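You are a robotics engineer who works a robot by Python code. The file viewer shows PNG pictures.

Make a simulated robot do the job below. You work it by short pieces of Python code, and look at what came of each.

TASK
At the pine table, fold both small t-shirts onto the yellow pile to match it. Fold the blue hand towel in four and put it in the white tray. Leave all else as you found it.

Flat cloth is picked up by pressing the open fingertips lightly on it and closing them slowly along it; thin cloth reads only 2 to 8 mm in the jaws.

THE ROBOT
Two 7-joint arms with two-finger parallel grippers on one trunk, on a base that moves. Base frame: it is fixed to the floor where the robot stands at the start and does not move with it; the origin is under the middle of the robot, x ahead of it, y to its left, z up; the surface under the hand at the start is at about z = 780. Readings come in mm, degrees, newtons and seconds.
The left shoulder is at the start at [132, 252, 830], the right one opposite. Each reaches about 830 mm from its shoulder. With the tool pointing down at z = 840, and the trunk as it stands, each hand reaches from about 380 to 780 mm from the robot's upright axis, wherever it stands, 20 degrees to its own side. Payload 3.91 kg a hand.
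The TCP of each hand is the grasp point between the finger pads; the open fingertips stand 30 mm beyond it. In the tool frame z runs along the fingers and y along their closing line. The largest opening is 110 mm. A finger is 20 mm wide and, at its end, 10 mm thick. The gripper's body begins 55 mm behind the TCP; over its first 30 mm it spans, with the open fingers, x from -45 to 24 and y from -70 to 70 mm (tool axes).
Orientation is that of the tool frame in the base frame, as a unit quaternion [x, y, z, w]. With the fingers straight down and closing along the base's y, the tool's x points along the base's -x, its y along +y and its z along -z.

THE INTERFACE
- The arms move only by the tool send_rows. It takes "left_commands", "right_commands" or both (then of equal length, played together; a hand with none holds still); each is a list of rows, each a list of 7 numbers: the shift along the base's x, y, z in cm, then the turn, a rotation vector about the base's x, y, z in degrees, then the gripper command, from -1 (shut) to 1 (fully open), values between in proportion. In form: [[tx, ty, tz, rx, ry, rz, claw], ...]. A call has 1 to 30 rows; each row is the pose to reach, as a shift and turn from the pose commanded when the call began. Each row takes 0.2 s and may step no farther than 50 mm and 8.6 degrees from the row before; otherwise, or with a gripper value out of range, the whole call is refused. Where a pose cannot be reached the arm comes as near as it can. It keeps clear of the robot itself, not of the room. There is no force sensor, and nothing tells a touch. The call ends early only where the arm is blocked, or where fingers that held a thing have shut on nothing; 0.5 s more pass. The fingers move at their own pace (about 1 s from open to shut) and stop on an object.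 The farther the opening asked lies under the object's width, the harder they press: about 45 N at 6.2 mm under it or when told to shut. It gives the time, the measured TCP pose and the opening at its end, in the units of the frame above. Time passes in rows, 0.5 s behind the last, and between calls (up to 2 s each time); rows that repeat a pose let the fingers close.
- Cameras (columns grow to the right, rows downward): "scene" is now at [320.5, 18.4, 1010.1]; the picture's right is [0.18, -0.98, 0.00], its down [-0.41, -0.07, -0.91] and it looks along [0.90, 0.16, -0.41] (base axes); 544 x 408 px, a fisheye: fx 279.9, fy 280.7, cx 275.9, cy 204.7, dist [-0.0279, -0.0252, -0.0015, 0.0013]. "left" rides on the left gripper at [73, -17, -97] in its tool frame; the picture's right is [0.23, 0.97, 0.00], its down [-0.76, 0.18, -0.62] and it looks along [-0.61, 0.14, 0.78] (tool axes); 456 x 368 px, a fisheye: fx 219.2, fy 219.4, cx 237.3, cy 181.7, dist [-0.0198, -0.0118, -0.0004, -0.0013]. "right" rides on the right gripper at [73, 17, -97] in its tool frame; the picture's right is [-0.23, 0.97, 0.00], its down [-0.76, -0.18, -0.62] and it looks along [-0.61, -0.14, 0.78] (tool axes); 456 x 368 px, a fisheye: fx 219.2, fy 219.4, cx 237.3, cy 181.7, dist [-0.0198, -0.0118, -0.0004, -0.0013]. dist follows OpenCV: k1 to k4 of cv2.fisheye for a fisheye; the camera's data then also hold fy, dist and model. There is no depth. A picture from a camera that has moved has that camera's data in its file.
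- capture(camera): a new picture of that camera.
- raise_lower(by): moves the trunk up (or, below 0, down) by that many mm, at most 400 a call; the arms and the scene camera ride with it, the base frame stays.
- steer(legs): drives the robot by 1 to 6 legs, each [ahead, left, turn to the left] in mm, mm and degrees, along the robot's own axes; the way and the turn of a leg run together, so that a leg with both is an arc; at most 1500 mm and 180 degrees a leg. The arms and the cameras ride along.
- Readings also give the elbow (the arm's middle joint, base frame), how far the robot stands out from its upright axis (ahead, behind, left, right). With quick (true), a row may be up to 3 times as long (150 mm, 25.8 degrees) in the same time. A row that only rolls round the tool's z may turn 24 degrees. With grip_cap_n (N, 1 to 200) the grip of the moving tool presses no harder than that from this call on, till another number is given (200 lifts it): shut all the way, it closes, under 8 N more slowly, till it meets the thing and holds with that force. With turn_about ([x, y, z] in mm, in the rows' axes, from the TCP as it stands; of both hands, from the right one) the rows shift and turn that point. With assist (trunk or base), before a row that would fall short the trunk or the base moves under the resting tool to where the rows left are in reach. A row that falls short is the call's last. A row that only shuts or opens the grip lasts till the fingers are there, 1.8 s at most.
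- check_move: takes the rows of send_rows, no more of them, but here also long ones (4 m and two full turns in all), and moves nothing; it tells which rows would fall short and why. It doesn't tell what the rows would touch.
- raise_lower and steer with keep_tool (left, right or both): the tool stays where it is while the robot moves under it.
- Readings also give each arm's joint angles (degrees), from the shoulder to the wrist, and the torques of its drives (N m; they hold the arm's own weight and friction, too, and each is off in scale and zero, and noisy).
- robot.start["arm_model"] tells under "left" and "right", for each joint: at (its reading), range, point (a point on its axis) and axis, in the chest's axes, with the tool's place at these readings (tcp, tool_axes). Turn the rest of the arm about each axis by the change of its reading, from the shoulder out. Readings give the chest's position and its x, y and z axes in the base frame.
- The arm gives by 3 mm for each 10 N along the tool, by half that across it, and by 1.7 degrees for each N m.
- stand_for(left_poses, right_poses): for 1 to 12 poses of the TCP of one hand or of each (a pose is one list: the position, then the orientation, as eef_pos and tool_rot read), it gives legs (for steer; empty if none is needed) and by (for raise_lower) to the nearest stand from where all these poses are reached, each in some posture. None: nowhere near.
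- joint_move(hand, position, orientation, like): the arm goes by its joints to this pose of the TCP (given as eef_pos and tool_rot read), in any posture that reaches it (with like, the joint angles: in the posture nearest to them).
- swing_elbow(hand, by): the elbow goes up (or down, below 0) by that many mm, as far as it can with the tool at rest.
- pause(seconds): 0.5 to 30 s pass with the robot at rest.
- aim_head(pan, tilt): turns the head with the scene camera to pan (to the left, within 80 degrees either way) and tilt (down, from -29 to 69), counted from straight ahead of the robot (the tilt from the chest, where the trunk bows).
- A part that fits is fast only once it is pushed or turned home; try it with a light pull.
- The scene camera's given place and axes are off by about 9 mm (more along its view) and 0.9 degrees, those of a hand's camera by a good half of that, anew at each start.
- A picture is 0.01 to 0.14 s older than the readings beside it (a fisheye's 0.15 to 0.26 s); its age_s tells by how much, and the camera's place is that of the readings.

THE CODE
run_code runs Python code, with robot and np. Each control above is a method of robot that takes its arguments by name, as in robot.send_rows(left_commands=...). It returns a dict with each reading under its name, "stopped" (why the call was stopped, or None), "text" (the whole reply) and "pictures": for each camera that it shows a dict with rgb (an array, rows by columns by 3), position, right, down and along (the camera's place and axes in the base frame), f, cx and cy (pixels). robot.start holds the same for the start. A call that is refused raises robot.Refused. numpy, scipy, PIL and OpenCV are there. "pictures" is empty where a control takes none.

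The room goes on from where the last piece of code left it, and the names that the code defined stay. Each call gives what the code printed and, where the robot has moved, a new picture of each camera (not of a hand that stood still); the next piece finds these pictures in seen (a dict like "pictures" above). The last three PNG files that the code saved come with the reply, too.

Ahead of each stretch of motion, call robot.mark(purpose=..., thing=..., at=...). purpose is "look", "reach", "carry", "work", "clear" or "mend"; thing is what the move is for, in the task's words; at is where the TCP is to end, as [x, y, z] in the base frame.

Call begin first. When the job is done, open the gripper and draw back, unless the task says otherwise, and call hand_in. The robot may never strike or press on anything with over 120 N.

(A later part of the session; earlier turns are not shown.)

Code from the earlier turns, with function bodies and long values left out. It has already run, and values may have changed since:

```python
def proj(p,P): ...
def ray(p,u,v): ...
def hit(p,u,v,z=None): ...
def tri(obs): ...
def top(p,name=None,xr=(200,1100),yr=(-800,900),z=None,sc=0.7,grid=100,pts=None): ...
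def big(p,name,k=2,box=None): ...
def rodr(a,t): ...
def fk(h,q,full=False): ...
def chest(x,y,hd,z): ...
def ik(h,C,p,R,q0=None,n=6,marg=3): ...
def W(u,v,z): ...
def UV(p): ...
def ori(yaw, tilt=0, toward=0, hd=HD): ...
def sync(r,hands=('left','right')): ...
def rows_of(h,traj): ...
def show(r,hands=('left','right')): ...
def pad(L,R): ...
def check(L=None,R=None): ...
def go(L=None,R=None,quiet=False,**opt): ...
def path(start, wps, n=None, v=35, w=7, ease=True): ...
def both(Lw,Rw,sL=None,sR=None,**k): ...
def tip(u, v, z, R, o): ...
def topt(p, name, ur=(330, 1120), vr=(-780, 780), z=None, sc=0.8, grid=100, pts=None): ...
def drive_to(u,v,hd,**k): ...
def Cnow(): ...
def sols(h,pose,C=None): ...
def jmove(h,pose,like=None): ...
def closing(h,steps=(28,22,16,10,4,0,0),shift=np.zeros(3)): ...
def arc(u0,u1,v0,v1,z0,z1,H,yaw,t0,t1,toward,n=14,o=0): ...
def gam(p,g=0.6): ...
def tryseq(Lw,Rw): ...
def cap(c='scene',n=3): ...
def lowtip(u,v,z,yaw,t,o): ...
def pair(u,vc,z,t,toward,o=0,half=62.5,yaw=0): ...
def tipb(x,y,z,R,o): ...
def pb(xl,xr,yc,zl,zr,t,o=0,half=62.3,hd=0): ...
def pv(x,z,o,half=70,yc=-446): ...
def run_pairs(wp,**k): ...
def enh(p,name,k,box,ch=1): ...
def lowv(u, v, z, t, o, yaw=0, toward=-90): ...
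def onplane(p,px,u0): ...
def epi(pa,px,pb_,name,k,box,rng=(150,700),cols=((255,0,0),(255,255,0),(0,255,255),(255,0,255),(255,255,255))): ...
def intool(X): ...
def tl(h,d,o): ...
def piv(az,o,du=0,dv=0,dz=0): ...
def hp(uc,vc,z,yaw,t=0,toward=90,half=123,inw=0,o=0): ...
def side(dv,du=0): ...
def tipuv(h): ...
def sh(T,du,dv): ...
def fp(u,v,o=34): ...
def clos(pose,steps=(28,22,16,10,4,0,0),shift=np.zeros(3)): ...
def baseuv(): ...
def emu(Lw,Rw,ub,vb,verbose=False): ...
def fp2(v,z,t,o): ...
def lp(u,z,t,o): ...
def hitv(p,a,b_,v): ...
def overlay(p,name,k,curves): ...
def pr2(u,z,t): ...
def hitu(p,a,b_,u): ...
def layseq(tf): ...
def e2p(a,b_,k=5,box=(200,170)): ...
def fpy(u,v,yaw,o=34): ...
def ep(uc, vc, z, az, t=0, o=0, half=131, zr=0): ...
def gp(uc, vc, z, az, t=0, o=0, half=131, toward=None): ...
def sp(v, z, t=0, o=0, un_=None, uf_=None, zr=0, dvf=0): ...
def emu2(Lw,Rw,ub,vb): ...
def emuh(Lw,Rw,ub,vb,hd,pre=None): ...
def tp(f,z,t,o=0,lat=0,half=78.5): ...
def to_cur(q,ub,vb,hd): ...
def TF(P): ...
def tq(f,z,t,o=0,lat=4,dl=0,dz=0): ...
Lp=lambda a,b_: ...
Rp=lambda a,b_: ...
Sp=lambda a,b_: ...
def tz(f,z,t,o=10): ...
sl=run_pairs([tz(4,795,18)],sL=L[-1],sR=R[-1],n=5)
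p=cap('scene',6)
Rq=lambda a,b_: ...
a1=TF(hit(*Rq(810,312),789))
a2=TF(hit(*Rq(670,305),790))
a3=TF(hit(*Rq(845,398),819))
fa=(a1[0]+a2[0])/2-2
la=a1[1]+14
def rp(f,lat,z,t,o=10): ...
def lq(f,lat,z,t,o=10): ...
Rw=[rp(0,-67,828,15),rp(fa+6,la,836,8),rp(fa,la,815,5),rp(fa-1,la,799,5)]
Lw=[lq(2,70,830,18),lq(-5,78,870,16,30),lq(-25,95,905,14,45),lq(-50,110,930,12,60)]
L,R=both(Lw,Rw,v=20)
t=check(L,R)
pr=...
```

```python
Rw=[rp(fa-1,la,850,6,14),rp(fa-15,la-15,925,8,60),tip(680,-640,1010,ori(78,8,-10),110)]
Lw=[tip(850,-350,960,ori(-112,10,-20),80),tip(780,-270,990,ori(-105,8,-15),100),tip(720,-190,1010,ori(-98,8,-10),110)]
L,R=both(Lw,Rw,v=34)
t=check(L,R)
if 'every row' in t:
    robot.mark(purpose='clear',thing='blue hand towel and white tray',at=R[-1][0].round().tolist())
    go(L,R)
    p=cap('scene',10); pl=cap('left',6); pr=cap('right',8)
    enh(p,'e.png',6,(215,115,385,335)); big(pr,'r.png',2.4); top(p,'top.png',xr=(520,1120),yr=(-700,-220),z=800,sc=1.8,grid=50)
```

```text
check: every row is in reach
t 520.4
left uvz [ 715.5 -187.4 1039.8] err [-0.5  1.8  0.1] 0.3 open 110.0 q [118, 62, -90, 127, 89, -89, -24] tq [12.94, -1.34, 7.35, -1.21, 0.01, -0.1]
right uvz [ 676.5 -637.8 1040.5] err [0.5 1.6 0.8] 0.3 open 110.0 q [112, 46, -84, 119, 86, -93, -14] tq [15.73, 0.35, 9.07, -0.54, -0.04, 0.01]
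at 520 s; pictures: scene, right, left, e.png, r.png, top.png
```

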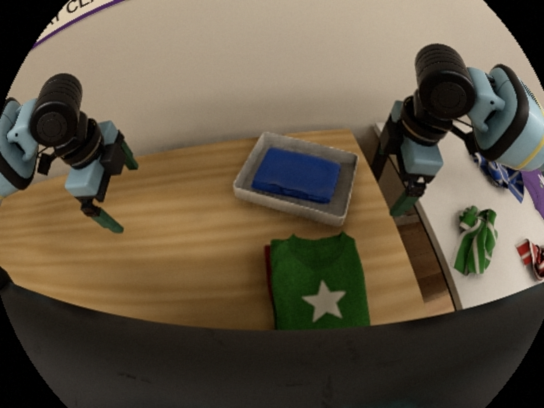

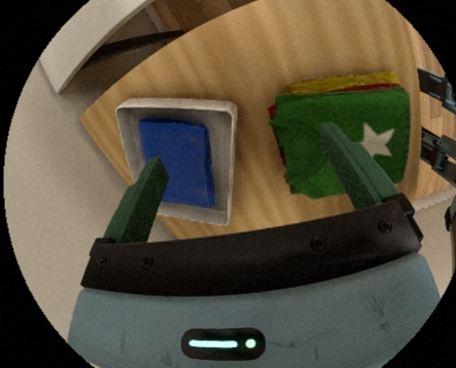

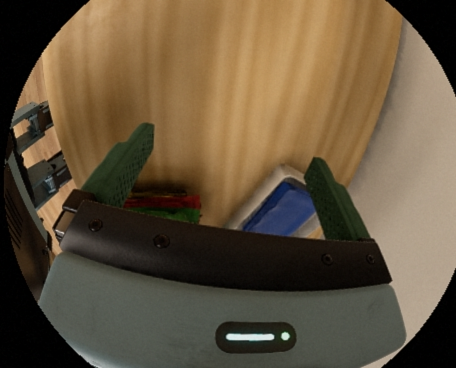

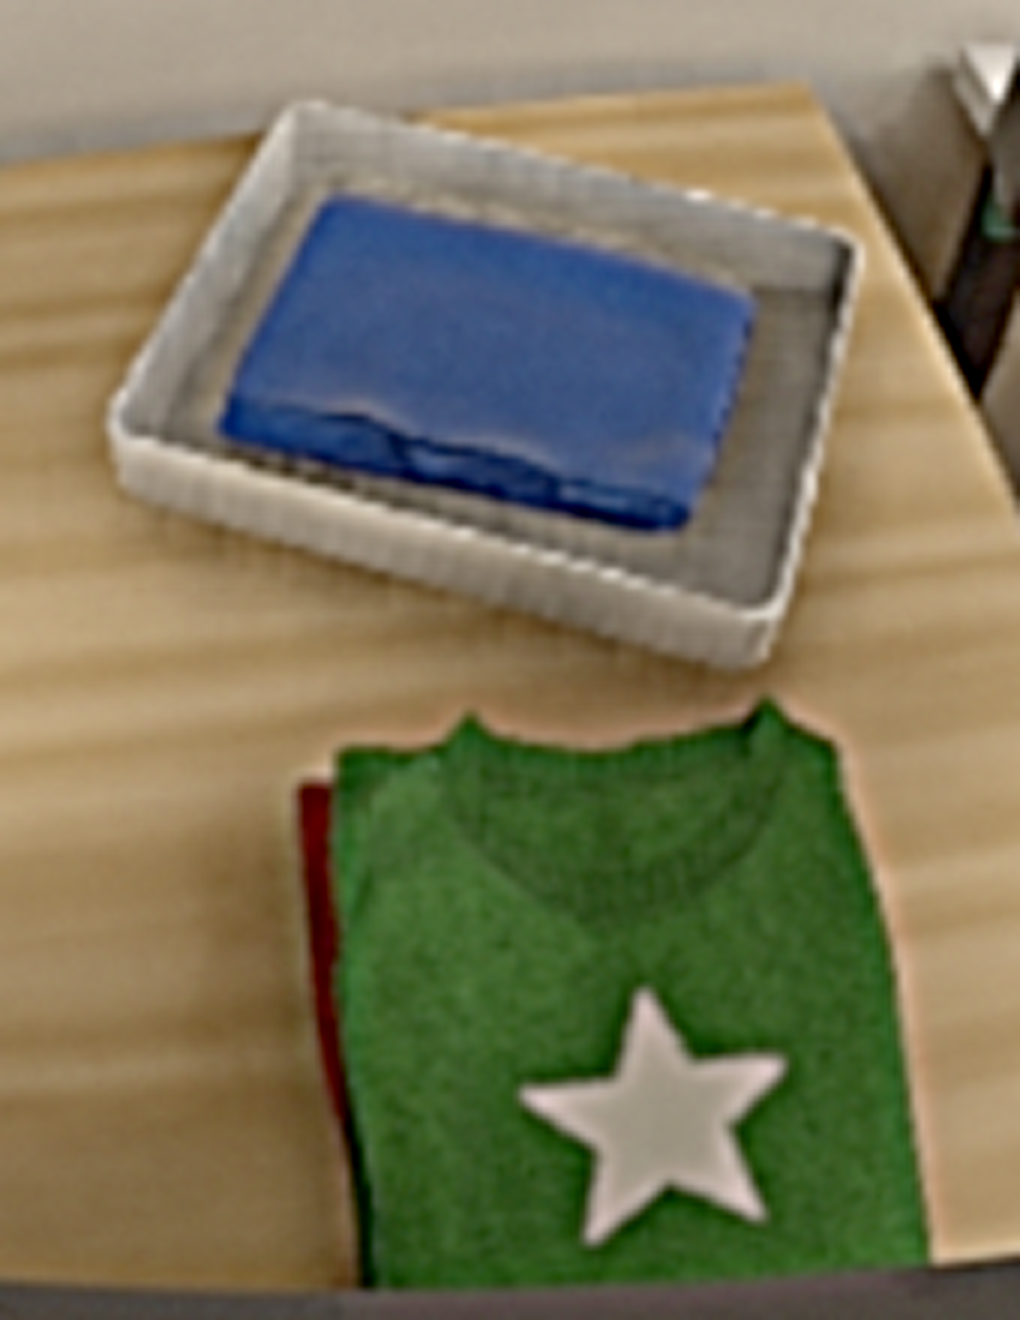

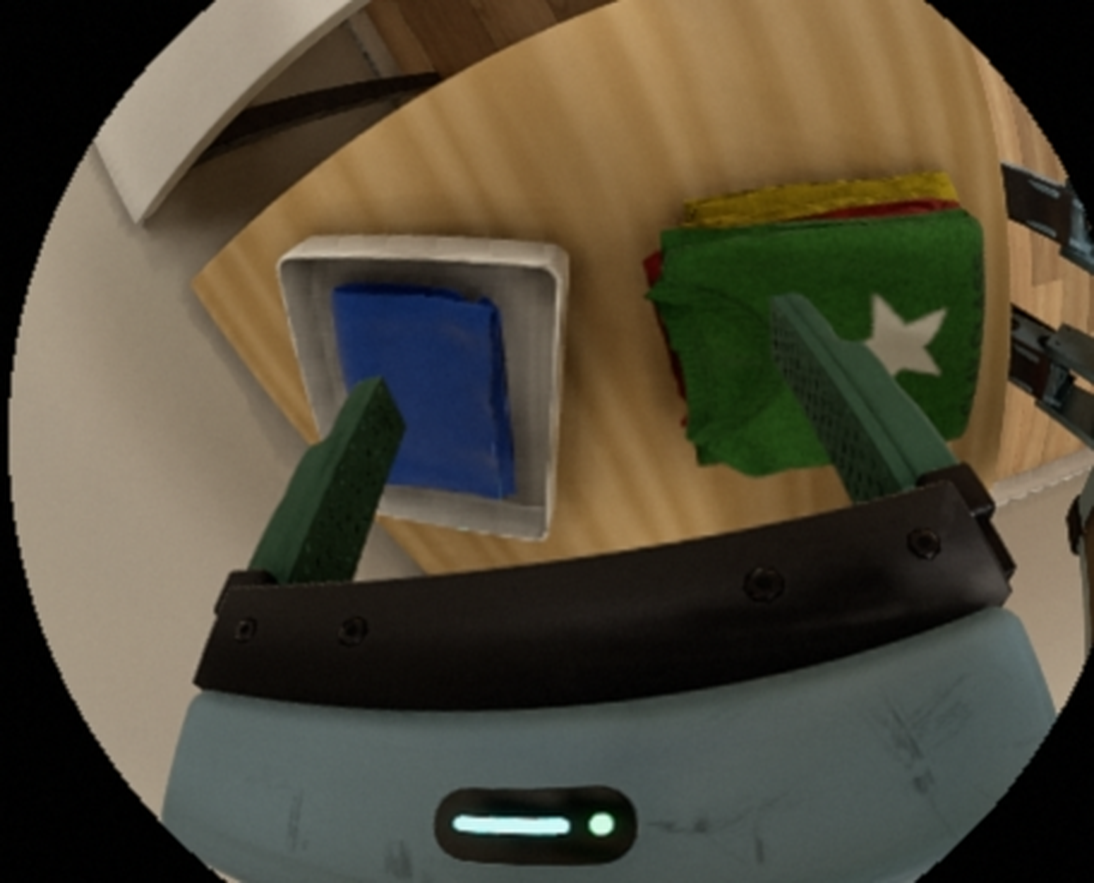

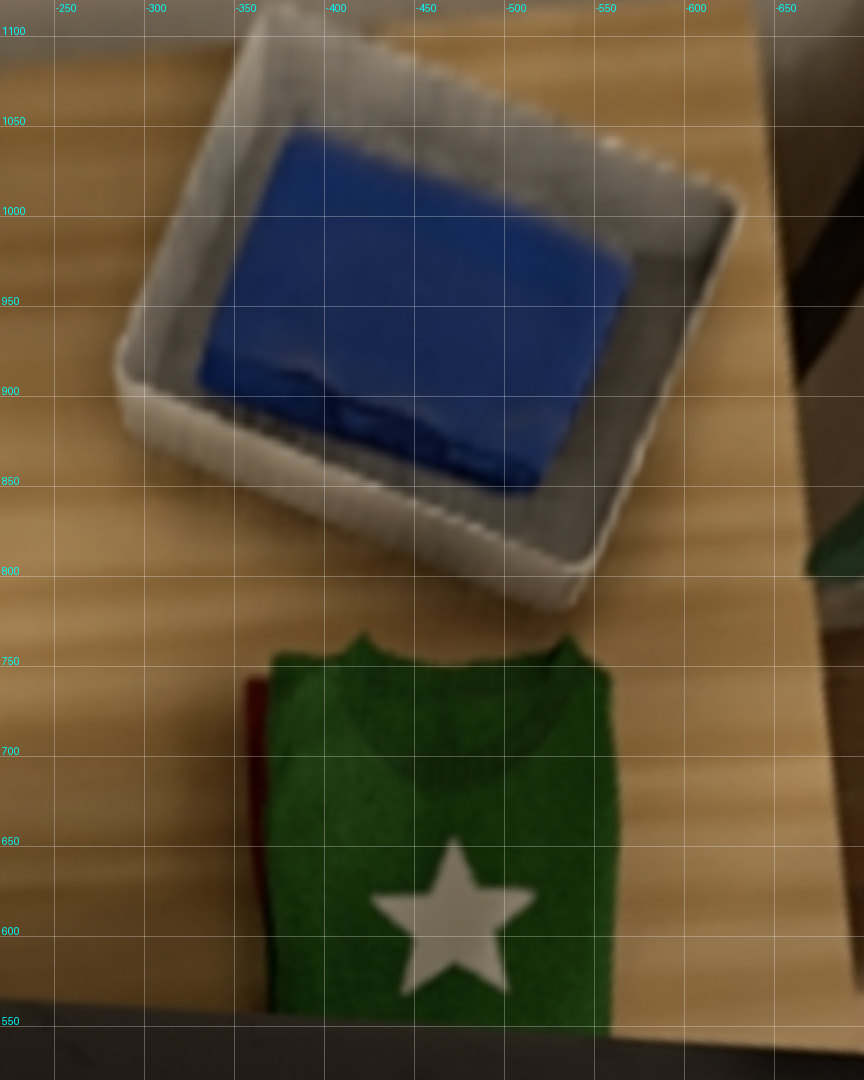

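Request:
hand_in()

```text
Handed in.
```

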